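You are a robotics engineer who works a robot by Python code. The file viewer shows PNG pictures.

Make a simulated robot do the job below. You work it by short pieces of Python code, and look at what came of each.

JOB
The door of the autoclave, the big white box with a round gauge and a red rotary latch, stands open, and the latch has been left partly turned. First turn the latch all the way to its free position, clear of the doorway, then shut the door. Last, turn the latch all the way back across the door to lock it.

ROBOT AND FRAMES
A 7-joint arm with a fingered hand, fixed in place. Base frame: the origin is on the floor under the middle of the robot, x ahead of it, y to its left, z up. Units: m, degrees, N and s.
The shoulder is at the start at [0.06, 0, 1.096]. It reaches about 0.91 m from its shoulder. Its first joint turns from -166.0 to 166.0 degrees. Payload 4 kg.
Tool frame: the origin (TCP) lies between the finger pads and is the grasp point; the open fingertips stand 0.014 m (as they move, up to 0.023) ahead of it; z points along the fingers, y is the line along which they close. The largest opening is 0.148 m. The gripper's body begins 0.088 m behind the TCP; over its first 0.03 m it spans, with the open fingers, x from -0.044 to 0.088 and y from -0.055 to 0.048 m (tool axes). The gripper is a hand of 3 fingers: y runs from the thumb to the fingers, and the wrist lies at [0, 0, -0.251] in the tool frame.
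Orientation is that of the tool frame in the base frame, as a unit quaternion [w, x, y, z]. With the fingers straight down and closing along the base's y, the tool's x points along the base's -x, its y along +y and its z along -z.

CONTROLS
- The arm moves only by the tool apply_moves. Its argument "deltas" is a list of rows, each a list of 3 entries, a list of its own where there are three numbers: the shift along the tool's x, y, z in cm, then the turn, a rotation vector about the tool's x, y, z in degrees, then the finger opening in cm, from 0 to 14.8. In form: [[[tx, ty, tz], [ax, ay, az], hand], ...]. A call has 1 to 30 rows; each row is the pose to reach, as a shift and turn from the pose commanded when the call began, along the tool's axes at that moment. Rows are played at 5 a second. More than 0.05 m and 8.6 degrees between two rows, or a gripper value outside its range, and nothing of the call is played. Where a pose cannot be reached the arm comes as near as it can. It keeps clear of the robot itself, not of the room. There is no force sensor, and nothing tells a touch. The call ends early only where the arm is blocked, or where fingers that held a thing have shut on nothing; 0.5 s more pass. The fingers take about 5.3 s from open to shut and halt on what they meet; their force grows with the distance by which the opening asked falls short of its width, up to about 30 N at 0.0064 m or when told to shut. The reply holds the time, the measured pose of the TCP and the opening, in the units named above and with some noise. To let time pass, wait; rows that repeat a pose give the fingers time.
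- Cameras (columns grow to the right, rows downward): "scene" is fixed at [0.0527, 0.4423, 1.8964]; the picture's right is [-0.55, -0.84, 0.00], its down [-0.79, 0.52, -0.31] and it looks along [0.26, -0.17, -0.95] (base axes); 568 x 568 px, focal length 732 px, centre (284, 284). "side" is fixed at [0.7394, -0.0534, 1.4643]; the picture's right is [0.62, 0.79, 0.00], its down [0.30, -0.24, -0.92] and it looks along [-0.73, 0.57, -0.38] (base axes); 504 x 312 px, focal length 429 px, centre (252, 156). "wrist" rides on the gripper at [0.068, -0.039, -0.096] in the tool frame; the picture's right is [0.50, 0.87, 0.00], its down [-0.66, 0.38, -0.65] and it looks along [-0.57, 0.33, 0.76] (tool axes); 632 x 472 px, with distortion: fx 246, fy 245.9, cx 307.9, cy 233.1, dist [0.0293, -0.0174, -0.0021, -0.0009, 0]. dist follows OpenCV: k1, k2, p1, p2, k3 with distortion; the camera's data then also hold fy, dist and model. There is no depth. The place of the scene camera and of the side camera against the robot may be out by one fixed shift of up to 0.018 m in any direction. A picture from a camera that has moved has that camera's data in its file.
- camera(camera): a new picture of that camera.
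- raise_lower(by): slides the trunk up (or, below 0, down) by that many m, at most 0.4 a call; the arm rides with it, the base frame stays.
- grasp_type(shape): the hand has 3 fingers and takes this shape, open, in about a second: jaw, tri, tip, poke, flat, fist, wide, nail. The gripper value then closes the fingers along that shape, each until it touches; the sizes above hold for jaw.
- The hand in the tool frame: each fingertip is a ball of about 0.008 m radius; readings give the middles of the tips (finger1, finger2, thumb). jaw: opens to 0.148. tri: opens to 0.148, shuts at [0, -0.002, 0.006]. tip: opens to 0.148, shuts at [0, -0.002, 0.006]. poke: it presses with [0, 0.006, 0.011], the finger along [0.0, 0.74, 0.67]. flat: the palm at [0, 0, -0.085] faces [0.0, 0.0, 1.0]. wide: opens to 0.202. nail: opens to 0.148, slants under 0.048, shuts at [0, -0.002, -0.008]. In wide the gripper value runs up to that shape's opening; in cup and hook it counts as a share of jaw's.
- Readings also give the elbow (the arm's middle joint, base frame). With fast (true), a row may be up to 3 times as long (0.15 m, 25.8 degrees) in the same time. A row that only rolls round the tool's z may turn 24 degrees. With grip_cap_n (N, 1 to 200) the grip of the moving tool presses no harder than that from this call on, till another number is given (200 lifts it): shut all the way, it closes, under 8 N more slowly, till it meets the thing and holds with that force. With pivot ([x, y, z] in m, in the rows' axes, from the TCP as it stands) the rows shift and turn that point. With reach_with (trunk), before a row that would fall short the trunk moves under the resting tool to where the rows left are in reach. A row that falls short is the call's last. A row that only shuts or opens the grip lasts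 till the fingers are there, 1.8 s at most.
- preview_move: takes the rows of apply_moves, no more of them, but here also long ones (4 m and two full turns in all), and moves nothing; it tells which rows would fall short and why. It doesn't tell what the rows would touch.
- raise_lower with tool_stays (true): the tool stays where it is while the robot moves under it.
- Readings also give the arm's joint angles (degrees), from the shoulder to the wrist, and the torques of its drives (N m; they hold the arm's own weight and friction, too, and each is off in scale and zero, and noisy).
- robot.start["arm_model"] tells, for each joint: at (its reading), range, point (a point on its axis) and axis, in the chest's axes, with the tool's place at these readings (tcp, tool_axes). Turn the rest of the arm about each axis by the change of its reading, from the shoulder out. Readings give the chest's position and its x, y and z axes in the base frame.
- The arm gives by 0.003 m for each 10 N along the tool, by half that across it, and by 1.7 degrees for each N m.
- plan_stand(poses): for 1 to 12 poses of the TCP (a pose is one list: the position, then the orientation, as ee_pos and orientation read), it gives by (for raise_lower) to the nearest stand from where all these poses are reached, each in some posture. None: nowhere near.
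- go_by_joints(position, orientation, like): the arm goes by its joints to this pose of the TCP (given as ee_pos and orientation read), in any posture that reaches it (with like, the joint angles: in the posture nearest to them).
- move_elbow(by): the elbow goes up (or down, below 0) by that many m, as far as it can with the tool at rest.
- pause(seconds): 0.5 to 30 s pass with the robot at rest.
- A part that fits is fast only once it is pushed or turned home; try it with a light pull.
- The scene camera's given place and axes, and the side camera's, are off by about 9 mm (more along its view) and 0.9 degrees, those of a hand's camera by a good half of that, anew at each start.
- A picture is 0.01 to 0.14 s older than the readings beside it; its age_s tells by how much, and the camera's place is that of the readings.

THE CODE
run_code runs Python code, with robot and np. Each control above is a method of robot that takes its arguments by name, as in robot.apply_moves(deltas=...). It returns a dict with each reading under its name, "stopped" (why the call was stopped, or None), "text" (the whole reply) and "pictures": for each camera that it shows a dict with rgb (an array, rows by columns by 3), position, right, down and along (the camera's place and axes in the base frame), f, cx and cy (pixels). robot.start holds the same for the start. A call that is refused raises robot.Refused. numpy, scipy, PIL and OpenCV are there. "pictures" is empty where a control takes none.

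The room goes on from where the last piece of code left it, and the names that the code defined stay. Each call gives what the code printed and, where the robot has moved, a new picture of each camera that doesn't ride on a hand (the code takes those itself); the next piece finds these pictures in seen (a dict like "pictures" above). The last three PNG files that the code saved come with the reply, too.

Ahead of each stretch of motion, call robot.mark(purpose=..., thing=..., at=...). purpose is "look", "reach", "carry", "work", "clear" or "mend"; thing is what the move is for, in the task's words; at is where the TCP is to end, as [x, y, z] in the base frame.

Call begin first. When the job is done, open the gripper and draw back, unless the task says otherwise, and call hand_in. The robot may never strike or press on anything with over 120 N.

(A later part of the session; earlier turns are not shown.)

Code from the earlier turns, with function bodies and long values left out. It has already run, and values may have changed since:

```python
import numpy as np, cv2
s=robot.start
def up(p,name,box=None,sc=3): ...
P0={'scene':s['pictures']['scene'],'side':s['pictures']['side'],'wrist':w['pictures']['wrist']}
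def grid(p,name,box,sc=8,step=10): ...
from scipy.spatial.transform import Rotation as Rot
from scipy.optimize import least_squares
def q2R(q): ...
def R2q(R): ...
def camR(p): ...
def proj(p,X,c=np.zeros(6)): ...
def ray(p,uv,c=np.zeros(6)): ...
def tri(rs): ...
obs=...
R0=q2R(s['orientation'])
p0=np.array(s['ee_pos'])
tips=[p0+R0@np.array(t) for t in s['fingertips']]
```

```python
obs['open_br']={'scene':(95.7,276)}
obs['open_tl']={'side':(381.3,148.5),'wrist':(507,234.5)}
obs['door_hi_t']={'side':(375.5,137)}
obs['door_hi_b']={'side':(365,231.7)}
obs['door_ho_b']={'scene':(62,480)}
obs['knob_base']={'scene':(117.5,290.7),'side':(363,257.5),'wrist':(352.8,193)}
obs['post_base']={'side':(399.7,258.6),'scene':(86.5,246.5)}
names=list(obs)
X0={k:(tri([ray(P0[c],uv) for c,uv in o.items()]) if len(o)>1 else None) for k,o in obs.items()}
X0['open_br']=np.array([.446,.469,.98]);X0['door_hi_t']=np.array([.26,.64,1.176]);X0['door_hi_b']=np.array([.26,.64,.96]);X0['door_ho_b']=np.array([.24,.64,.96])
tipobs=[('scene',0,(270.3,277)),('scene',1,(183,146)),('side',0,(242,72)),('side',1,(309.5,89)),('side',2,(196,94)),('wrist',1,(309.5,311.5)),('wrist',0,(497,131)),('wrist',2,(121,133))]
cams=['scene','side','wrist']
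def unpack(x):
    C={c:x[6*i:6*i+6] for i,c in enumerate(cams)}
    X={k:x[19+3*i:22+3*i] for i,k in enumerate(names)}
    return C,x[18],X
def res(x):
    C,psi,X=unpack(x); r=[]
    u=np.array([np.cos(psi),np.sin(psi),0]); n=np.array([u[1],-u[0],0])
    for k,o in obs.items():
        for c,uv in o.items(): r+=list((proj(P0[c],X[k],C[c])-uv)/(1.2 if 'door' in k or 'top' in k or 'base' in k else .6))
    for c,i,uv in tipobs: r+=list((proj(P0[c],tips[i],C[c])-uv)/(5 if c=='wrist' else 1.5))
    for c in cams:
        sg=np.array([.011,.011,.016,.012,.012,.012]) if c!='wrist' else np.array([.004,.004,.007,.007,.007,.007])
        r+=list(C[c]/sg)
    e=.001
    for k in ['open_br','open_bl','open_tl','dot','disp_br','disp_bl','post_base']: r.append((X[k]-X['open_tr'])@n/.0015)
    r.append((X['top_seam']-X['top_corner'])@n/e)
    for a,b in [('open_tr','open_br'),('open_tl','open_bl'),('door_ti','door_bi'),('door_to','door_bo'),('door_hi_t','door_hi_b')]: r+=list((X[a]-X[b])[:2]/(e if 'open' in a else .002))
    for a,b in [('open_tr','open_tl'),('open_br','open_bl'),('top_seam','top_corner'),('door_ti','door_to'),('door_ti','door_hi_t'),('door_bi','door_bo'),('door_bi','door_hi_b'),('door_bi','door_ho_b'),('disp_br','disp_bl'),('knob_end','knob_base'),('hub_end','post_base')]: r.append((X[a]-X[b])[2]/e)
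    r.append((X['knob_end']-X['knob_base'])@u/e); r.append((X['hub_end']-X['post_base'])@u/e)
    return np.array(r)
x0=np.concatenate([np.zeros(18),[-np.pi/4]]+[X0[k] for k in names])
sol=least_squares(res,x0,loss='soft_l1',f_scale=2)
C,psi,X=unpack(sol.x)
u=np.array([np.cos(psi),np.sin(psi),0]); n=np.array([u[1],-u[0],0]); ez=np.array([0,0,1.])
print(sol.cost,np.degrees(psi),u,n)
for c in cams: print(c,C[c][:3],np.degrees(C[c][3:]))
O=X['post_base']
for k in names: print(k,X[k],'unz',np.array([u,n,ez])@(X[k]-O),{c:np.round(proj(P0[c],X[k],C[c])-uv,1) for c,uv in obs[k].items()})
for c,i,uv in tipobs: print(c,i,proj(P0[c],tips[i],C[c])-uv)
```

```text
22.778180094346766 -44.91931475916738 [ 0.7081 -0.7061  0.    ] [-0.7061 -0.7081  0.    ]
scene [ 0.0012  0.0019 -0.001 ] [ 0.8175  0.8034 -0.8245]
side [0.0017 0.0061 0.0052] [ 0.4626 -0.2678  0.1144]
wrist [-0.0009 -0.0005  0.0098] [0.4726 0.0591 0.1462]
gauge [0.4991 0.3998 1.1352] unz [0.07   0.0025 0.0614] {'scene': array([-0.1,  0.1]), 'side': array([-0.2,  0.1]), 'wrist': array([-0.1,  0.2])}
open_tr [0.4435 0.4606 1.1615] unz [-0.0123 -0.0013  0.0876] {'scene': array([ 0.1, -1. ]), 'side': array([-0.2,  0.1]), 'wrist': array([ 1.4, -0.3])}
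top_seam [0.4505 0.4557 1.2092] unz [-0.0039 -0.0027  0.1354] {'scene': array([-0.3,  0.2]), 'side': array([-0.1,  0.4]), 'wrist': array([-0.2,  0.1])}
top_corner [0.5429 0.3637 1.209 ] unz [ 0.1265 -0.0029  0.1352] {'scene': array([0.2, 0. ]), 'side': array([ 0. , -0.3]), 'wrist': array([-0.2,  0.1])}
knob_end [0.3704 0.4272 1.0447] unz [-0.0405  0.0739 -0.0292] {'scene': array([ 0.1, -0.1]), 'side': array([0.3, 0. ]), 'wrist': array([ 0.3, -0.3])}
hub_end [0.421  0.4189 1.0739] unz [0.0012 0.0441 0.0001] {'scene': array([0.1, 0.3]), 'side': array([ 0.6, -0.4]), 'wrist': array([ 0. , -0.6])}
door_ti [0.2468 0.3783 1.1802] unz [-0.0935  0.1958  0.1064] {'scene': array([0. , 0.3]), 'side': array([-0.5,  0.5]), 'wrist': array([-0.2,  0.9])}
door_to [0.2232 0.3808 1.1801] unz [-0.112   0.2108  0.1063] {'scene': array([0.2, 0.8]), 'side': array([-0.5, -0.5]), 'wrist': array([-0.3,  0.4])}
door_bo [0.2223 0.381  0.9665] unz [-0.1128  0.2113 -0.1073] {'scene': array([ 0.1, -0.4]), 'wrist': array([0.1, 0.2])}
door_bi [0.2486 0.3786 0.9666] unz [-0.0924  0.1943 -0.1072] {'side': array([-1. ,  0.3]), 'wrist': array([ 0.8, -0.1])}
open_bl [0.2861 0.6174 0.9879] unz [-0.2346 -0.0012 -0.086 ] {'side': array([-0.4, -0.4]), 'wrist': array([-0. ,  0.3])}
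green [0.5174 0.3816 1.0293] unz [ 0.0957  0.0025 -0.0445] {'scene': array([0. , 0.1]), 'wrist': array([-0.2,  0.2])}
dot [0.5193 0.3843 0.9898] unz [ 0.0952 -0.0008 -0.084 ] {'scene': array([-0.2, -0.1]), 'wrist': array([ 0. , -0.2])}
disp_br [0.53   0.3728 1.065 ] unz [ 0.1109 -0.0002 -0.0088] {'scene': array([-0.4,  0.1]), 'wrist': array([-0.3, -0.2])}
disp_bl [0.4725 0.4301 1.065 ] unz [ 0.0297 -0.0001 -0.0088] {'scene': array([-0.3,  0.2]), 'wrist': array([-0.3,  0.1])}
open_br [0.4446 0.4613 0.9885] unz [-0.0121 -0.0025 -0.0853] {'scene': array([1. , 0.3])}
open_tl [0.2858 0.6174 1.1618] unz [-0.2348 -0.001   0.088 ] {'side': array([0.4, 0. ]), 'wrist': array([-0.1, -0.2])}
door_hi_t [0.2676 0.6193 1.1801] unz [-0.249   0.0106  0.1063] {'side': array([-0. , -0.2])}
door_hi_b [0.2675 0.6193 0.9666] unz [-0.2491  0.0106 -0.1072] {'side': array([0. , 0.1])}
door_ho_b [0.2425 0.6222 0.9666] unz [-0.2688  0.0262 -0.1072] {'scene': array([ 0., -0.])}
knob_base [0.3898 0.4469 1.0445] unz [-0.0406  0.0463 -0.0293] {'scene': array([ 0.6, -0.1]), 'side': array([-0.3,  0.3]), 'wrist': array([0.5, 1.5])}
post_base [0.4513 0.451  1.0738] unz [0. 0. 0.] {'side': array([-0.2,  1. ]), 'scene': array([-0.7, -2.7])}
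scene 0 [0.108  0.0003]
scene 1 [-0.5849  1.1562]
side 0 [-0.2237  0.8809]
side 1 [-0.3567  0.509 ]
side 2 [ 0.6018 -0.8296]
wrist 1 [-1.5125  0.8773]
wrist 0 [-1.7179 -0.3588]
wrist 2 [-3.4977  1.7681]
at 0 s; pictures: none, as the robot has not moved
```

```python
B=np.array([u,n,ez])   # note: left-handed listing, used only for coordinates
def loc(X): return B@(np.asarray(X)-O)
def glob(l): return O+np.asarray(l)@B
for k,o in {'h_top':{'scene':(193.5,402),'wrist':(482,105)},'h_bot':{'scene':(198,410),'wrist':(460,95)},
            'pouch':{'scene':(127,147),'wrist':(252.5,219.5)},'pouch2':{'scene':(163.5,155.5),'wrist':(244,202)}}.items():
    Xk=tri([ray(P0[c],uv,C[c]) for c,uv in o.items()]);X[k]=Xk
    print(k,Xk,loc(Xk),{c:np.round(proj(P0[c],Xk,C[c])-uv,1) for c,uv in o.items()})
def onplane(p,uv,c,nrm,pt):
    o,d=ray(p,uv,c); return o+d*((pt-o)@nrm)/(d@nrm)
for uv in [(190,207),(160,310),(120,452)]:
    print('counter edge',loc(onplane(P0['scene'],uv,C['scene'],ez,X['pouch']-[0,0,.005])))
H=np.array([-0.26,0.016])
dd=(loc(X['door_ti'])-loc(X['door_hi_t']))[:2]; a0=np.arctan2(dd[1],dd[0]); print('door angle',np.degrees(a0))
def doorc(l,a=a0):
    v=np.asarray(l)[:2]-H; return np.array([v@[np.cos(a),np.sin(a)],v@[-np.sin(a),np.cos(a)],l[2]])
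for k in ['h_top','h_bot','door_ti','door_to','door_hi_t','door_ho_b']: print(k,doorc(loc(X[k])))
am=s['arm_model']
def fk(q,chest):
    R=np.eye(3);t=np.zeros(3);pts=[]
    for i in range(7):
        a=np.array(am['axis'][i]);a=a/np.linalg.norm(a);p=np.array(am['point'][i])
        pts.append(R@p+t+chest)
        Ri=Rot.from_rotvec(a*np.radians(q[i]-am['at'][i])).as_matrix()
        t=R@(p-Ri@p)+t;R=R@Ri
    return R@np.array(am['tcp'])+t+chest,R@np.array(am['tool_axes']).T,pts
print(fk(s['joint angles'],np.array(s['chest position']))[:2])
def fdir(a): return np.cos(np.radians(a))*u+np.sin(np.radians(a))*ez
def ori(tilt,tdir,cam):
    # tool z into the face; hand camera at front-view angle cam; wrist leaned by tilt toward front-view angle tdir
    z=-n; cdir=fdir(cam)
    x=Rot.from_rotvec(z*np.radians(30)).apply(cdir); y=np.cross(z,x)
    R=np.array([x,y,z]).T
    ax=np.cross(n,fdir(tdir))
    return Rot.from_rotvec(ax*np.radians(tilt)).as_matrix()@R
Rg=ori(19,39,275)
print(B@Rg@np.array([.068,-.039,-.096]),B@Rg[:,2], np.degrees(Rot.from_matrix(R0.T@Rg).magnitude()))
kn=glob([-0.0405,0.061,-0.029])
pg=kn-Rg[:,2]*0.008
poses=[list(map(float,pg))+R2q(Rg),list(map(float,pg-0.05*Rg[:,2]))+R2q(Rg)]
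print(robot.plan_stand(poses=poses)['text'])
print(robot.plan_stand(poses=poses[:1])['text'])
```

```text
h_top [0.1978 0.4386 1.161 ] [-0.1708  0.1878  0.0872] {'scene': array([1.2, 0.8]), 'wrist': array([-0.6,  1.6])}
h_bot [0.1977 0.4389 1.1148] [-0.171   0.1876  0.041 ] {'scene': array([0.7, 0.4]), 'wrist': array([-0.3,  0.9])}
pouch [0.6321 0.3273 0.9206] [ 0.2154 -0.0401 -0.1532] {'scene': array([ 0., -0.]), 'wrist': array([ 0., -0.])}
pouch2 [0.5866 0.2892 0.928 ] [ 0.21    0.019  -0.1458] {'scene': array([ 0. , -0.2]), 'wrist': array([ 0.1, -0.1])}
counter edge [ 0.1424  0.0757 -0.1582]
counter edge [-0.0196  0.0745 -0.1582]
counter edge [-0.2183  0.0748 -0.1582]
door angle 49.99548766765357
h_top [0.189  0.0421 0.0872]
h_bot [0.1887 0.0422 0.041 ]
door_ti [ 0.2448 -0.0119  0.1064]
door_to [0.2444 0.0119 0.1063]
door_hi_t [ 0.0029 -0.0119  0.1063]
door_ho_b [ 0.0022  0.0133 -0.1072]
(array([0.29  , 0.2943, 1.3379]), array([[-1.    ,  0.0009, -0.0008],
       [ 0.0009,  1.    , -0.0006],
       [ 0.0008, -0.0006, -1.    ]]))
[ 0.0328  0.1051 -0.0569] [-0.253  -0.9455 -0.2049] 83.94595009207751
by: -0.1
by: 0.0
at 0 s; pictures: scene, side
```

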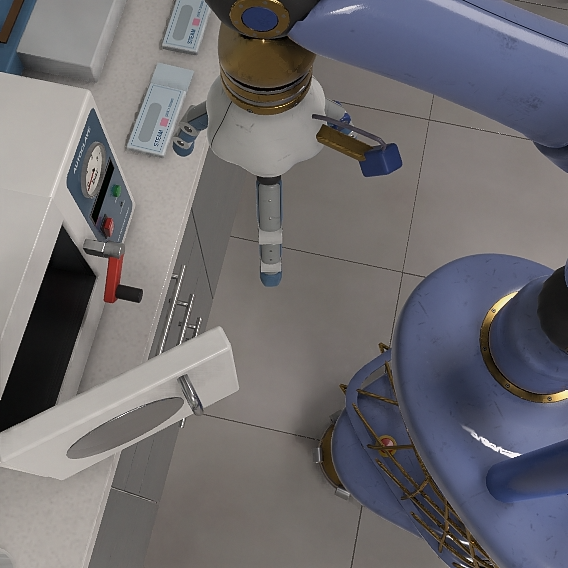

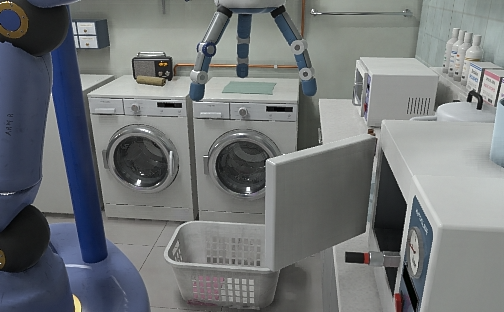

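```python
def pose(p,R): return list(map(float,p))+R2q(R)
def rotn(a): return Rot.from_rotvec(n*np.radians(a)).as_matrix()
print('check ccw',B@(rotn(90)@u))
def turned(p,R,a,piv=None):
    piv=O if piv is None else piv
    M=rotn(a); return piv+M@(p-piv),M@R
def doorp(al,out,z,a):
    a=np.radians(a); v=H+al*np.array([np.cos(a),np.sin(a)])+out*np.array([-np.sin(a),np.cos(a)]); return np.array([v[0],v[1],z])
ps=[pose(pg,Rg),pose(pg-0.05*Rg[:,2],Rg),pose(*turned(pg,Rg,60)),pose(*turned(pg,Rg,-40)),
    pose(glob([-0.02,0.2,-0.03]),ori(20,100,330)),pose(glob([-0.09,0.255,-0.02]),ori(24,125,330)),
    pose(glob(doorp(.205,.05,-.02,50)),ori(33,150,330)),pose(glob(doorp(.205,.026,-.02,0)),ori(19,110,330))]
print(robot.plan_stand(poses=ps)['text'])
for p in ps:
    wr=np.array(p[:3])-0.251*q2R(p[3:])[:,2]
    print(loc(p[:3]),loc(wr),[round(np.linalg.norm(wr-[0.06,0,1.096-d]),3) for d in (.1,.15,.2,.25)],robot.plan_stand(poses=[p])['text'])
print('pole base',tri([ray(P0['scene'],(503,482),C['scene']),ray(P0['side'],(93,255),C['side'])]))
```

```text
check ccw [ 0. -0.  1.]
by: -0.2
[-0.0385  0.0686 -0.0274] [0.025  0.3059 0.0241] [np.float64(0.308), np.float64(0.328), np.float64(0.354), np.float64(0.384)] by: 0.0
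[-0.0258  0.1158 -0.0171] [0.0377 0.3532 0.0343] [np.float64(0.267), np.float64(0.292), np.float64(0.322), np.float64(0.357)] by: -0.1
[ 0.0045  0.0686 -0.047 ] [-0.0083  0.3059  0.0337] [np.float64(0.314), np.float64(0.335), np.float64(0.362), np.float64(0.393)] by: 0.0
[-0.0471  0.0686  0.0038] [0.0346 0.3059 0.0023] [np.float64(0.301), np.float64(0.318), np.float64(0.341), np.float64(0.37)] by: 0.0
[-0.02  0.2  -0.03] [-0.0349  0.4359  0.0545] [np.float64(0.221), np.float64(0.254), np.float64(0.292), np.float64(0.333)] by: -0.2
[-0.09   0.255 -0.02 ] [-0.1486  0.4843  0.0636] [np.float64(0.262), np.float64(0.292), np.float64(0.327), np.float64(0.365)] by: -0.1
[-0.1665  0.2052 -0.02  ] [-0.2849  0.4157  0.0484] [np.float64(0.393), np.float64(0.412), np.float64(0.436), np.float64(0.464)] by: 0.0
[-0.055  0.042 -0.02 ] [-0.0829  0.2793  0.0568] [np.float64(0.366), np.float64(0.387), np.float64(0.413), np.float64(0.443)] by: 0.0
pole base [-0.0584  0.1528  0.9308]
at 0 s; pictures: scene, side
```

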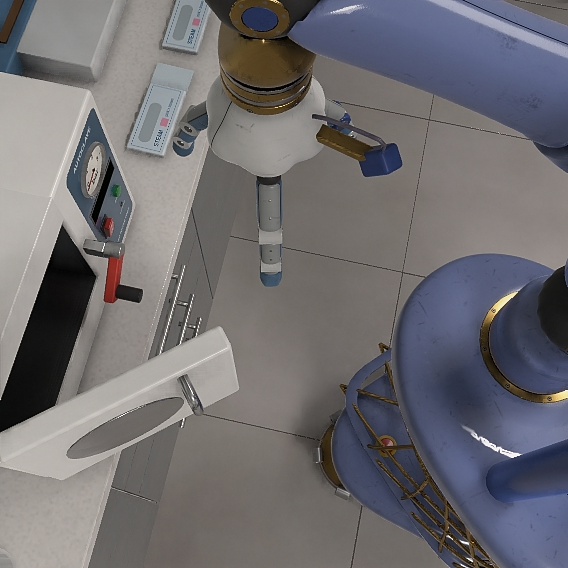

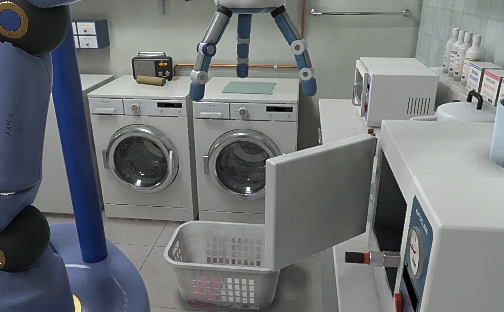

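```python
from scipy.spatial.transform import Slerp
def hand_spheres(op):
    f=np.clip(op/0.148,0,1); S=[]
    bulge=0.009*4*f*(1-f)
    prof=[(0.037,-0.088),(0.031+0.037*f,-0.044+bulge*.6),(0.018+0.061*f,-0.012+bulge),(0.008+0.074*f,0.006+bulge)]
    for a in (30,150,270):
        d=np.array([np.cos(np.radians(a)),np.sin(np.radians(a)),0])
        for (r0,z0),(r1,z1) in zip(prof[:-1],prof[1:]):
            for t in (0,.33,.66): S.append([*(d*(r0+(r1-r0)*t)+[0,0,z0+(z1-z0)*t]),0.011])
        S.append([*(d*prof[-1][0]+[0,0,prof[-1][1]]),0.008])
    for a in range(0,360,30):
        for z in (-0.1,-0.125): S.append([.034*np.cos(np.radians(a)),.034*np.sin(np.radians(a)),z,0.017])
    for z in (-0.15,-0.18,-0.21): S.append([0,0,z,0.034])
    S.append([0,0,-0.251,0.05]); S.append([.07,-.04,-.1,0.022]); S.append([.05,-.03,-.115,0.015])
    return np.array(S)
def boxd(P,lo,hi):
    return np.linalg.norm(np.maximum(np.maximum(np.array(lo)-P,P-np.array(hi)),0),axis=1)
def clear(p,R,op,da,la):
    S=hand_spheres(op); L=(S[:,:3]@R.T+p-O)@B.T; r=S[:,3]
    D=np.array([doorc(l,np.radians(da)) for l in L])
    c,s_=np.cos(np.radians(la)),np.sin(np.radians(la))
    K=np.stack([L[:,0]*c+L[:,2]*s_,L[:,1],-L[:,0]*s_+L[:,2]*c],1)
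    o={'door':boxd(D,[0,-.013,-.108],[.248,.013,.108]),'handle':boxd(D,[.182,0,.034],[.196,.049,.094]),
       'box':boxd(L,[-.28,-.4,-.16],[.13,.01,.138]),'counter':boxd(L,[-1,-.5,-1],[1,.077,-.153]),
       'lever':boxd(K,[-.011,0,-.009],[.061,.046,.009]),
       'knob':np.hypot(np.maximum(np.hypot(K[:,0]-.0505,K[:,2])-.0085,0),np.maximum(K[:,1]-.074,0))}
    return {k:int(round(1000*(v-r).min())) for k,v in o.items()}
for dz in (0.15,0.22): print(dz,clear(p0-[0,0,dz],R0,.148,50,215))
def bez(P,t):
    P=[np.array(x,float) for x in P]
    while len(P)>1: P=[a*(1-t)+b*t for a,b in zip(P[:-1],P[1:])]
    return P[0]
def ease(t): return 0.5*t+0.5*(3*t*t-2*t**3)
def slerp(Ra,Rb,t): return Slerp([0,1],Rot.from_matrix([Ra,Rb]))(float(np.clip(t,0,1))).as_matrix()
def path1(ps_,Rs_):
    pre=pg-0.045*Rg[:,2]; out=[]; N=20
    for i in range(1,N+1):
        t=ease(i/N)
        out.append((bez([ps_,glob([0.02,0.2,0.01]),pre-0.035*Rg[:,2],pre],t),slerp(Rs_,Rg,t),14.8-(14.8-4.5)*min(1,i/19)))
    return out
for p,R,op in path1(p0-[0,0,.22],R0): print(loc(p),round(op,1),round(np.linalg.norm(p-.251*R[:,2]-[.06,0,.876]),3),clear(p,R,op/100+.008,50,215))
```

```text
0.15 {'door': 32, 'handle': 86, 'box': 126, 'counter': 262, 'lever': 130, 'knob': 150}
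0.22 {'door': 32, 'handle': 84, 'box': 126, 'counter': 195, 'lever': 95, 'knob': 100}
[-0.0016  0.2228  0.0411] 14.3 0.611 {'door': 32, 'handle': 84, 'box': 123, 'counter': 194, 'lever': 93, 'knob': 99}
[0.0003 0.2198 0.0376] 13.7 0.602 {'door': 33, 'handle': 85, 'box': 122, 'counter': 193, 'lever': 91, 'knob': 97}
[0.002  0.2161 0.0337] 13.2 0.591 {'door': 33, 'handle': 86, 'box': 120, 'counter': 192, 'lever': 90, 'knob': 96}
[0.0033 0.2117 0.0294] 12.6 0.579 {'door': 33, 'handle': 86, 'box': 118, 'counter': 190, 'lever': 87, 'knob': 93}
[0.004  0.2064 0.0249] 12.1 0.565 {'door': 31, 'handle': 86, 'box': 116, 'counter': 189, 'lever': 84, 'knob': 90}
[0.0039 0.2004 0.0203] 11.5 0.549 {'door': 29, 'handle': 86, 'box': 113, 'counter': 187, 'lever': 81, 'knob': 87}
[0.0032 0.1938 0.0157] 11.0 0.532 {'door': 26, 'handle': 86, 'box': 110, 'counter': 185, 'lever': 77, 'knob': 82}
[0.0017 0.1866 0.0112] 10.5 0.514 {'door': 25, 'handle': 85, 'box': 107, 'counter': 182, 'lever': 73, 'knob': 78}
[-0.0005  0.179   0.0069] 9.9 0.496 {'door': 24, 'handle': 84, 'box': 103, 'counter': 168, 'lever': 69, 'knob': 72}
[-0.0032  0.1711  0.0029] 9.4 0.477 {'door': 24, 'handle': 84, 'box': 99, 'counter': 155, 'lever': 65, 'knob': 67}
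[-0.0062  0.1631 -0.0009] 8.8 0.457 {'door': 25, 'handle': 84, 'box': 95, 'counter': 144, 'lever': 61, 'knob': 62}
[-0.0095  0.1552 -0.0042] 8.3 0.438 {'door': 26, 'handle': 84, 'box': 91, 'counter': 134, 'lever': 58, 'knob': 57}
[-0.0128  0.1476 -0.0072] 7.8 0.42 {'door': 27, 'handle': 84, 'box': 88, 'counter': 126, 'lever': 55, 'knob': 52}
[-0.0159  0.1403 -0.0098] 7.2 0.403 {'door': 27, 'handle': 85, 'box': 85, 'counter': 119, 'lever': 53, 'knob': 48}
[-0.0188  0.1336 -0.0121] 6.7 0.387 {'door': 28, 'handle': 86, 'box': 82, 'counter': 115, 'lever': 50, 'knob': 44}
[-0.0213  0.1276 -0.0139] 6.1 0.374 {'door': 30, 'handle': 88, 'box': 80, 'counter': 112, 'lever': 48, 'knob': 40}
[-0.0234  0.1223 -0.0154] 5.6 0.362 {'door': 33, 'handle': 90, 'box': 78, 'counter': 110, 'lever': 46, 'knob': 36}
[-0.0251  0.1177 -0.0166] 5.0 0.352 {'door': 35, 'handle': 92, 'box': 76, 'counter': 109, 'lever': 45, 'knob': 33}
[-0.0263  0.114  -0.0175] 4.5 0.344 {'door': 37, 'handle': 94, 'box': 75, 'counter': 109, 'lever': 43, 'knob': 31}
[-0.0271  0.1111 -0.0181] 4.5 0.338 {'door': 39, 'handle': 96, 'box': 73, 'counter': 108, 'lever': 42, 'knob': 28}
at 0 s; pictures: none, as the robot has not moved
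```

```python
def show(r):
    print('t',r['t'],'stopped',r['stopped'],'loc',loc(r['ee_pos']),'op',r['opening'])
    print(' q',r['joint angles'],'tau',r['joint torques'],'elbow',r['elbow'],'chest',r['chest position'])
    print(' tips',r['fingertips'])
def rows(path,pc,Rc):
    return [[(100*Rc.T@(p-pc)).round(3).tolist(),np.degrees(Rot.from_matrix(Rc.T@R).as_rotvec()).round(3).tolist(),round(float(op),2)] for p,R,op in path]
pre=pg-0.045*Rg[:,2]
robot.mark(purpose='reach',thing='red rotary latch',at=pg.round(4).tolist())
r=robot.raise_lower(by=-0.22); show(r)
pc=np.array(r['ee_pos']);Rc=q2R(r['orientation'])
W1=robot.camera(camera='wrist')['pictures']['wrist']; r1=r
S1=robot.camera(camera='scene')['pictures']['scene']; D1=robot.camera(camera='side')['pictures']['side']
up(W1,'c.png',None,2)
pa=path1(pc,Rc)
print(robot.preview_move(deltas=rows(pa,pc,Rc))['text'])
```

```text
t 3.2 stopped None loc [-0.0043  0.2244  0.0458] op 0.1479
 q [-48.7, 10.1, 4.5, 55.2, -0.8, 114.7, -37.2] tau [0.02, -7.57, -1.12, -8.96, 0.04, -0.22, -0.03] elbow [0.122, 0.0701, 1.2027] chest [0.0004, -0.0002, 0.8765]
 tips [[0.0707, 0.0409, 0.0064], [-0.0714, 0.041, 0.0061], [-0.0006, -0.0815, 0.0055]]
every row is in reach
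fingertips at the last pose, as now bent (base frame): [[0.293, 0.422, 1.009], [0.361, 0.412, 1.133], [0.416, 0.352, 1.017]]
at 3 s; pictures: scene, side, c.png
```

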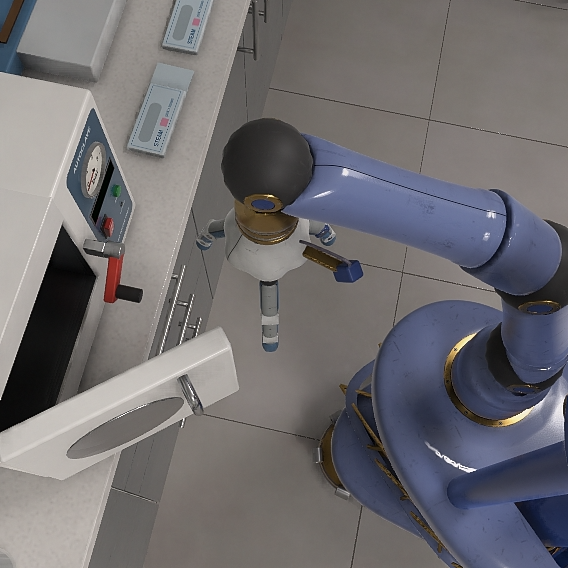

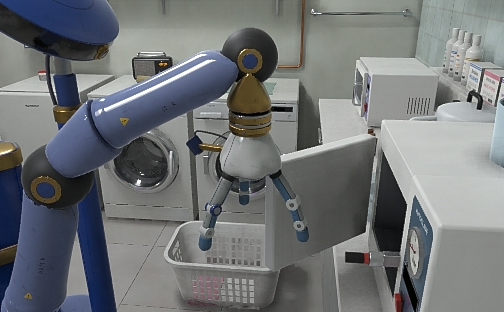

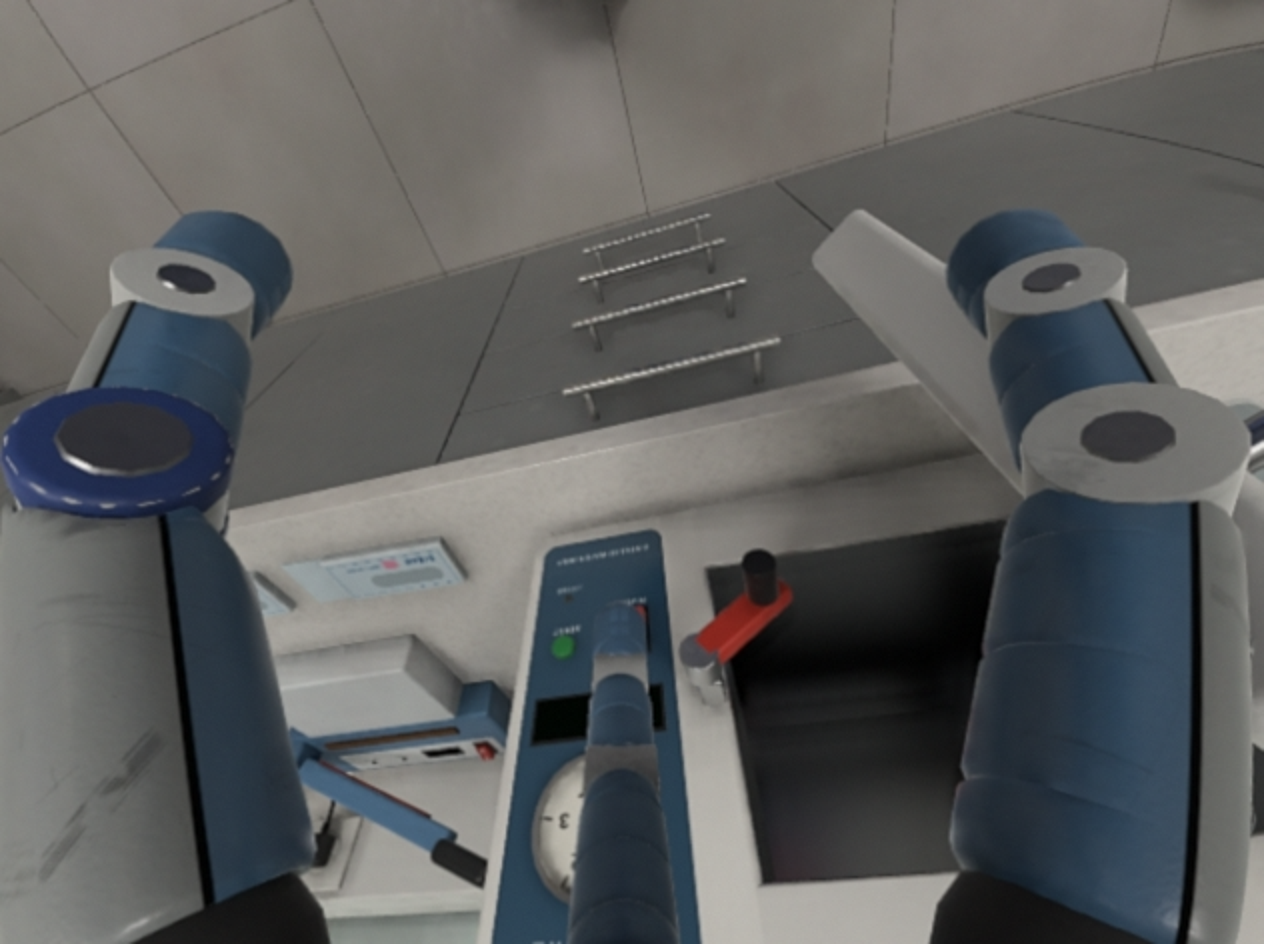

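```python
for k in ['knob_end','knob_base','hub_end','open_tr','open_br','open_bl','green','dot','disp_br','disp_bl','door_bo','door_bi']:
    print(k,proj(W1,X[k],C['wrist']))
tips1=[pc+Rc@np.array(t) for t in r['fingertips']]
for t in tips1: print(proj(S1,t,C['scene']),proj(D1,t,C['side']))
grid(W1,'a.png',(255,255,415,450),6)
grid(S1,'b.png',(185,205,365,360),6)
grid(D1,'c.png',(180,130,320,260),7)
```

```text
knob_end [377.8137 283.6807]
knob_base [379.9332 298.4813]
hub_end [346.51   329.1024]
open_tr [381.4631 444.1059]
open_br [353.6655 287.7448]
open_bl [527.0912 258.7001]
green [279.3311 322.533 ]
dot [282.7167 299.3325]
disp_br [266.2964 351.1911]
disp_bl [328.4299 343.0986]
door_bo [428.773  106.5153]
door_bi [405.2652 131.8301]
[269.6769 343.8163] [243.7858 201.1212]
[203.2276 242.7682] [302.6173 236.8812]
[325.7228 237.7146] [205.1457 244.5351]
at 3 s; pictures: a.png, b.png, c.png
```

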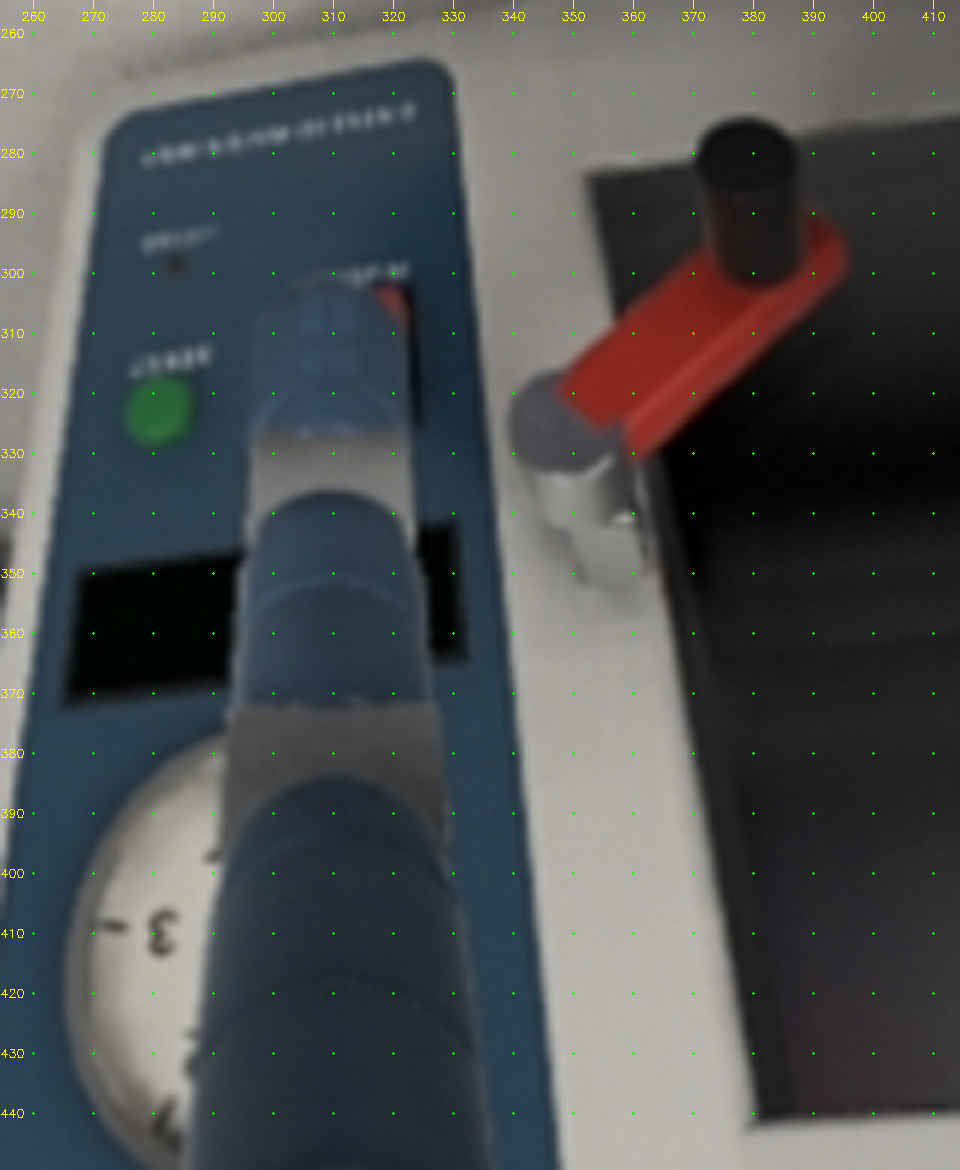

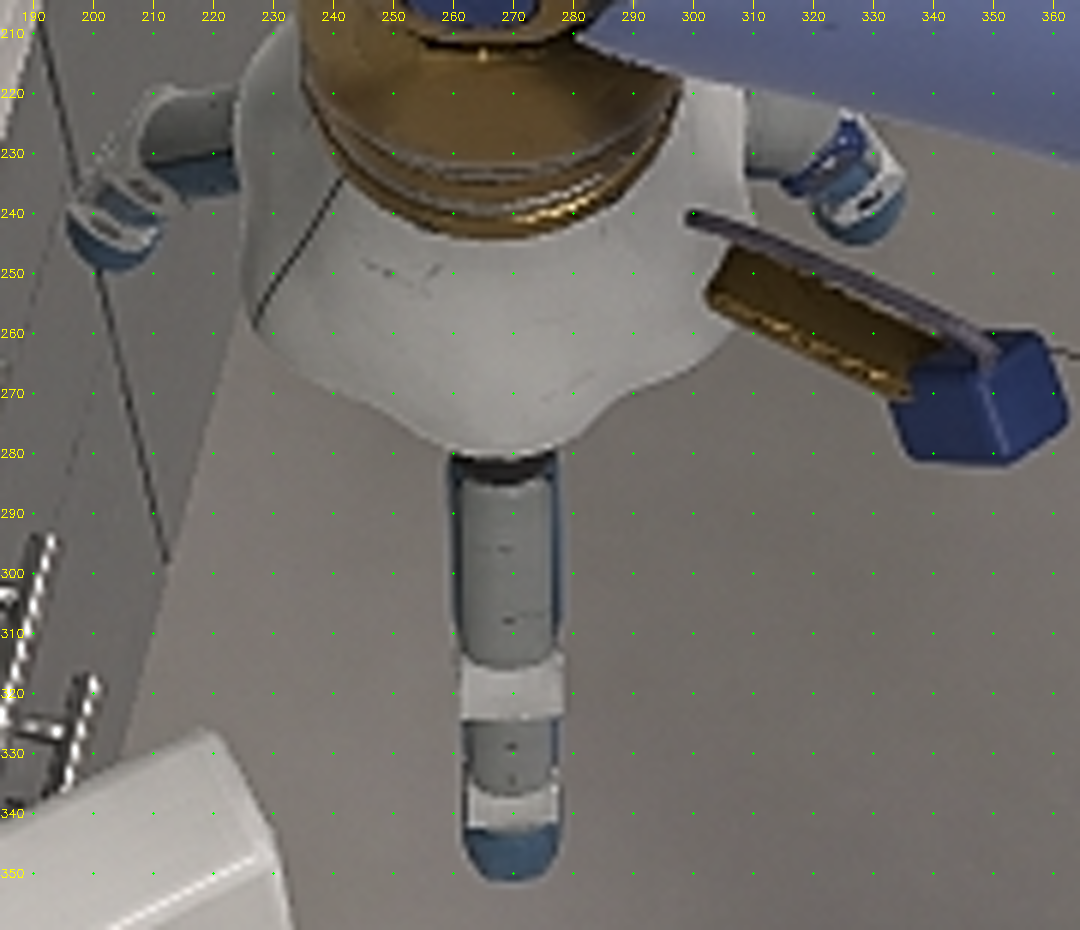

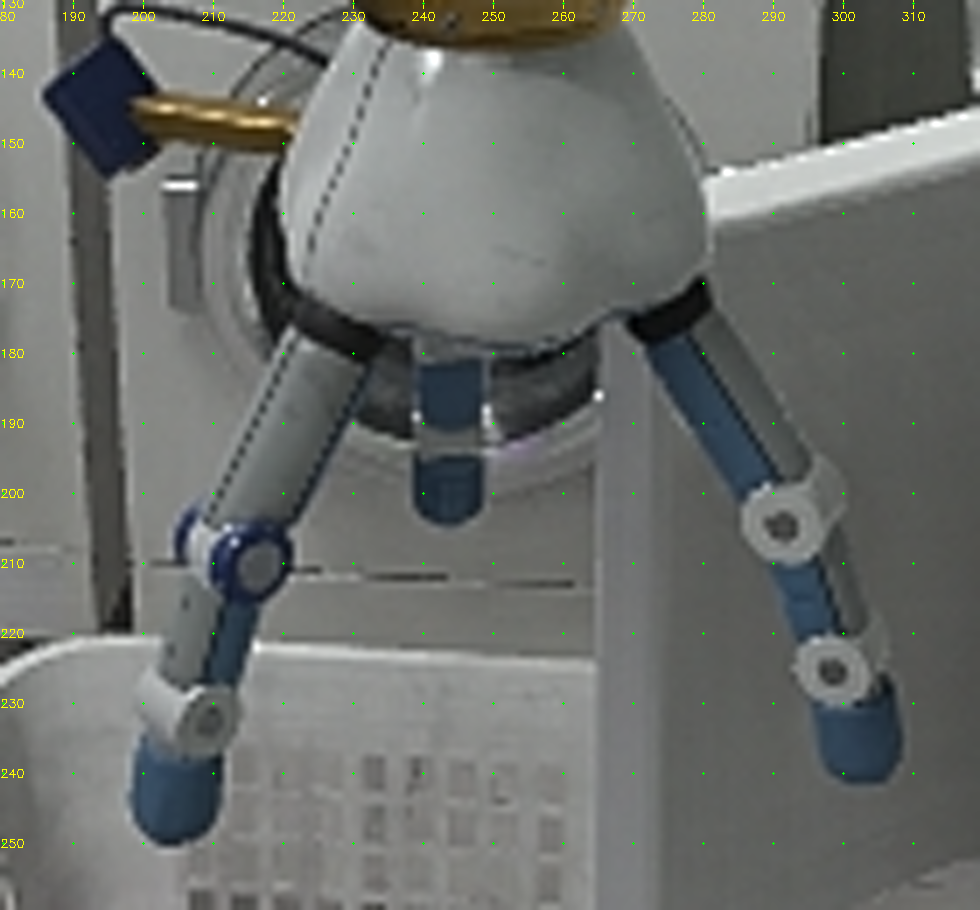

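```python
P0['wrist1']=W1
for k,uv in {'knob_end':(379,281),'knob_base':(380.5,296),'hub_end':(348.8,324.7),'open_tr':(380.5,441.8),'open_br':(352.3,283.5),'green':(280.7,322.3),'dot':(283.8,298.6),'disp_br':(267.7,349.5),'disp_bl':(330.6,341.7),'door_bo':(430,104.5),'door_bi':(405.5,130)}.items(): obs[k]['wrist1']=uv
known=[(c,tips[i],uv) for c,i,uv in tipobs]+[('scene',tips1[0],(269.8,344.3)),('scene',tips1[1],(203.3,242.7)),('scene',tips1[2],(327.5,238)),('side',tips1[0],(243.3,200.2)),('side',tips1[1],(302.6,236.2)),('side',tips1[2],(204.2,244.4))]
def ck(c): return 'wrist' if c.startswith('wrist') else c
def fit():
    global C,psi,X,u,n,B,O,CV
    wv=[c for c in P0 if c.startswith('wrist')]
    names=list(obs); m=19+3*len(names)
    def unp(x):
        C={c:x[6*i:6*i+6] for i,c in enumerate(cams)}
        CV=dict(C); CV.update({c:C['wrist']+x[m+6*i:m+6*i+6] for i,c in enumerate(wv)})
        return C,CV,x[18],{k:x[19+3*i:22+3*i] for i,k in enumerate(names)}
    def res(x):
        C,CV,psi,X=unp(x); r=[]
        u=np.array([np.cos(psi),np.sin(psi),0]); n=np.array([u[1],-u[0],0])
        for k,o in obs.items():
            for c,uv in o.items(): r+=list((proj(P0[c],X[k],CV[c])-uv)/(1.3 if any(t in k for t in('door','top','base','open')) else .6))
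        for c,Xk,uv in known: r+=list((proj(P0[c],Xk,C[ck(c)])-uv)/(5 if c.startswith('wrist') else 1.2))
        for c in cams:
            sg=np.array([.011,.011,.016,.012,.012,.012]) if c!='wrist' else np.array([.004,.004,.007,.007,.007,.007])
            r+=list(C[c]/sg)
        r+=list(x[m:]/np.tile([.0006]*3+[.0015]*3,len(wv)))
        e=.001
        for k in ['open_br','open_bl','open_tl','dot','disp_br','disp_bl','post_base']: r.append((X[k]-X['open_tr'])@n/.0015)
        r.append((X['top_seam']-X['top_corner'])@n/e)
        for a,b in [('open_tr','open_br'),('open_tl','open_bl'),('door_ti','door_bi'),('door_to','door_bo'),('door_hi_t','door_hi_b')]: r+=list((X[a]-X[b])[:2]/(e if 'open' in a else .002))
        for a,b in [('open_tr','open_tl'),('open_br','open_bl'),('top_seam','top_corner'),('door_ti','door_to'),('door_ti','door_hi_t'),('door_bi','door_bo'),('door_bi','door_hi_b'),('door_bi','door_ho_b'),('disp_br','disp_bl'),('knob_end','knob_base'),('hub_end','post_base')]: r.append((X[a]-X[b])[2]/e)
        r.append((X['knob_end']-X['knob_base'])@u/e); r.append((X['hub_end']-X['post_base'])@u/e)
        return np.array(r)
    x0=np.concatenate([C[c] for c in cams]+[[psi]]+[X[k] for k in names]+[np.zeros(6*len(wv))])
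    sol=least_squares(res,x0,loss='soft_l1',f_scale=2,x_scale=0.01)
    C,CV,psi,X=unp(sol.x)
    u=np.array([np.cos(psi),np.sin(psi),0]); n=np.array([u[1],-u[0],0]);B=np.array([u,n,ez])
    O=X['hub_end']-n*((X['hub_end']-X['post_base'])@n)
    print(sol.cost,np.degrees(psi),O)
    for c in cams: print(c,C[c][:3],np.degrees(C[c][3:]))
    for k in names: print(k,X[k],loc(X[k]),{c:np.round(proj(P0[c],X[k],CV[c])-uv,1).tolist() for c,uv in obs[k].items()})
fit()
```

```text
24.49937667484754 -45.13841398164112 [0.4523 0.4514 1.0715]
scene [ 0.0024  0.0019 -0.0006] [ 0.8013  0.6818 -0.9303]
side [0.0006 0.0031 0.0047] [ 0.1406 -0.1371  0.1111]
wrist [-0.0026  0.0004  0.0095] [0.4428 0.2759 0.1584]
gauge [0.4995 0.4007 1.1345] [0.0692 0.0024 0.063 ] {'scene': [-0.1, -0.0], 'side': [-0.1, 0.0], 'wrist': [0.0, 0.0]}
open_tr [0.4446 0.4602 1.1612] [-0.0117 -0.0007  0.0897] {'scene': [0.5, -2.5], 'side': [-0.2, 0.2], 'wrist': [0.6, -0.3], 'wrist1': [1.0, -0.6]}
top_seam [0.4508 0.4566 1.2088] [-0.0047 -0.0026  0.1373] {'scene': [-0.6, -0.1], 'side': [-0.0, 0.3], 'wrist': [-0.0, -0.2]}
top_corner [0.543  0.3644 1.2088] [ 0.1256 -0.0029  0.1373] {'scene': [0.4, -0.2], 'side': [-0.1, -0.2], 'wrist': [0.1, -0.1]}
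knob_end [0.3708 0.4283 1.043 ] [-0.0411  0.0741 -0.0285] {'scene': [0.0, 0.0], 'side': [0.3, -0.1], 'wrist': [0.2, -0.4], 'wrist1': [-0.2, 0.1]}
hub_end [0.421  0.4203 1.0715] [-0.      0.0441  0.    ] {'scene': [0.0, 1.1], 'side': [0.5, -0.1], 'wrist': [0.3, -1.2], 'wrist1': [-0.6, 0.7]}
door_ti [0.2471 0.3787 1.1791] [-0.0932  0.1967  0.1076] {'scene': [-0.1, 0.3], 'side': [-0.5, 0.5], 'wrist': [-0.3, 0.8]}
door_to [0.2232 0.3812 1.1791] [-0.1118  0.2119  0.1076] {'scene': [0.0, 0.9], 'side': [-0.6, -0.6], 'wrist': [-0.3, 0.3]}
door_bo [0.2221 0.3817 0.9649] [-0.1129  0.2124 -0.1066] {'scene': [0.2, -0.1], 'wrist': [-0.0, 0.3], 'wrist1': [-0.2, 0.1]}
door_bi [0.2489 0.379  0.9648] [-0.0921  0.1953 -0.1067] {'side': [-1.2, -0.0], 'wrist': [0.3, 0.1], 'wrist1': [0.3, -0.0]}
open_bl [0.2856 0.6201 0.9843] [-0.2372 -0.0009 -0.0872] {'side': [-0.6, -0.6], 'wrist': [-0.5, -0.1]}
green [0.5165 0.3826 1.031 ] [ 0.094   0.0031 -0.0405] {'scene': [0.2, -0.1], 'wrist': [0.0, 0.4], 'wrist1': [0.1, -0.2]}
dot [0.5188 0.3854 0.9907] [ 0.0937 -0.0005 -0.0808] {'scene': [-0.0, -0.2], 'wrist': [0.1, -0.1], 'wrist1': [0.2, -0.1]}
disp_br [0.5299 0.3737 1.065 ] [ 0.1098 -0.0002 -0.0065] {'scene': [-0.2, -0.0], 'wrist': [-0.2, -0.3], 'wrist1': [0.1, 0.2]}
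disp_bl [0.472  0.4313 1.0652] [ 0.0282  0.0002 -0.0063] {'scene': [-0.3, 0.3], 'wrist': [0.0, 0.1], 'wrist1': [-0.4, -0.1]}
open_br [0.445  0.4604 0.9843] [-0.0115 -0.0012 -0.0872] {'scene': [2.7, 0.3], 'wrist1': [0.8, 0.5]}
open_tl [0.2856 0.62   1.1611] [-0.2371 -0.0008  0.0896] {'side': [0.6, -0.8], 'wrist': [-0.1, -0.3]}
door_hi_t [0.2695 0.6188 1.1791] [-0.2476  0.0115  0.1076] {'side': [0.1, -0.2]}
door_hi_b [0.2695 0.619  0.9649] [-0.2477  0.0114 -0.1066] {'side': [-0.1, 0.1]}
door_ho_b [0.2424 0.6231 0.9648] [-0.2698  0.0277 -0.1067] {'scene': [0.0, -0.0]}
knob_base [0.3904 0.4478 1.0429] [-0.0411  0.0464 -0.0286] {'scene': [0.5, -0.1], 'side': [-0.3, 0.3], 'wrist': [0.3, 1.3], 'wrist1': [0.2, -0.0]}
post_base [0.4516 0.4521 1.0715] [-0.001 -0.     0.   ] {'side': [-0.5, 1.3], 'scene': [-0.6, -2.2]}
at 3 s; pictures: none, as the robot has not moved
```

```python
Rg=ori(19,39,275)
kn=glob([-0.0411,0.061,-0.0285]); pg=kn-Rg[:,2]*0.008
def go(path,**kw):
    global pc,Rc,r
    r=robot.apply_moves(deltas=rows(path,pc,Rc),**kw)
    pc,Rc=path[-1][0].copy(),path[-1][1].copy()
    show(r)
    print(' err mm (u,n,z)',1000*B@(np.array(r['ee_pos'])-pc),'rot',np.degrees(Rot.from_matrix(Rc.T@q2R(r['orientation'])).as_rotvec()))
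    if r['stopped']: print(r['text'])
    return r
def snap(): return [robot.camera(camera=c)['pictures'][c] for c in ('wrist','scene','side')]
pa=path1(pc,Rc)
robot.mark(purpose='reach',thing='red rotary latch',at=pg.round(4).tolist())
r2=go(pa)
W2,S2,D2=snap()
up(W2,'a.png',None,2);grid(S2,'b.png',(70,200,270,360),6);grid(D2,'c.png',(260,190,420,312),7)
for k in ['knob_end','knob_base','hub_end','gauge','green','dot']: print(k,proj(W2,X[k],C['wrist']))
tips2=[np.array(r['ee_pos'])+q2R(r['orientation'])@np.array(t) for t in r['fingertips']]
for t in tips2: print(loc(t),proj(S2,t,C['scene']),proj(D2,t,C['side']),proj(W2,t,C['wrist']))
```

```text
t 7.6 stopped None loc [-0.027   0.1111 -0.0194] op 0.0417
 q [-90.3, -21.0, -34.4, 131.7, 3.7, -12.1, -79.0] tau [0.21, -0.4, 0.43, -11.17, 0.02, -1.07, -0.04] elbow [0.0808, -0.0944, 1.2024] chest [0.0003, -0.0002, 0.8765]
 tips [[0.0225, 0.0127, 0.0059], [-0.0231, 0.0133, 0.0059], [-0.0005, -0.0279, 0.0056]]
 err mm (u,n,z) [ 0.6585  0.0018 -1.7632] rot [ 0.4782 -0.0179 -0.1164]
knob_end [317.8872 179.6928]
knob_base [305.649  167.6697]
hub_end [245.9051 208.1655]
gauge [166.4808 259.3058]
green [ 89.7824 132.8287]
dot [69.8152 59.3539]
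[-0.0484  0.1138 -0.0348] [170.3464 309.2717] [320.3648 255.4222] [361.2622 191.2935]
[-0.0315  0.1006  0.0054] [158.8682 283.5663] [330.5224 241.0558] [310.9221 253.9345]
[-0.0034  0.1019 -0.0322] [170.4262 272.7646] [328.8905 271.594 ] [257.032  191.1661]
at 8 s; pictures: scene, side, a.png, b.png, c.png
```

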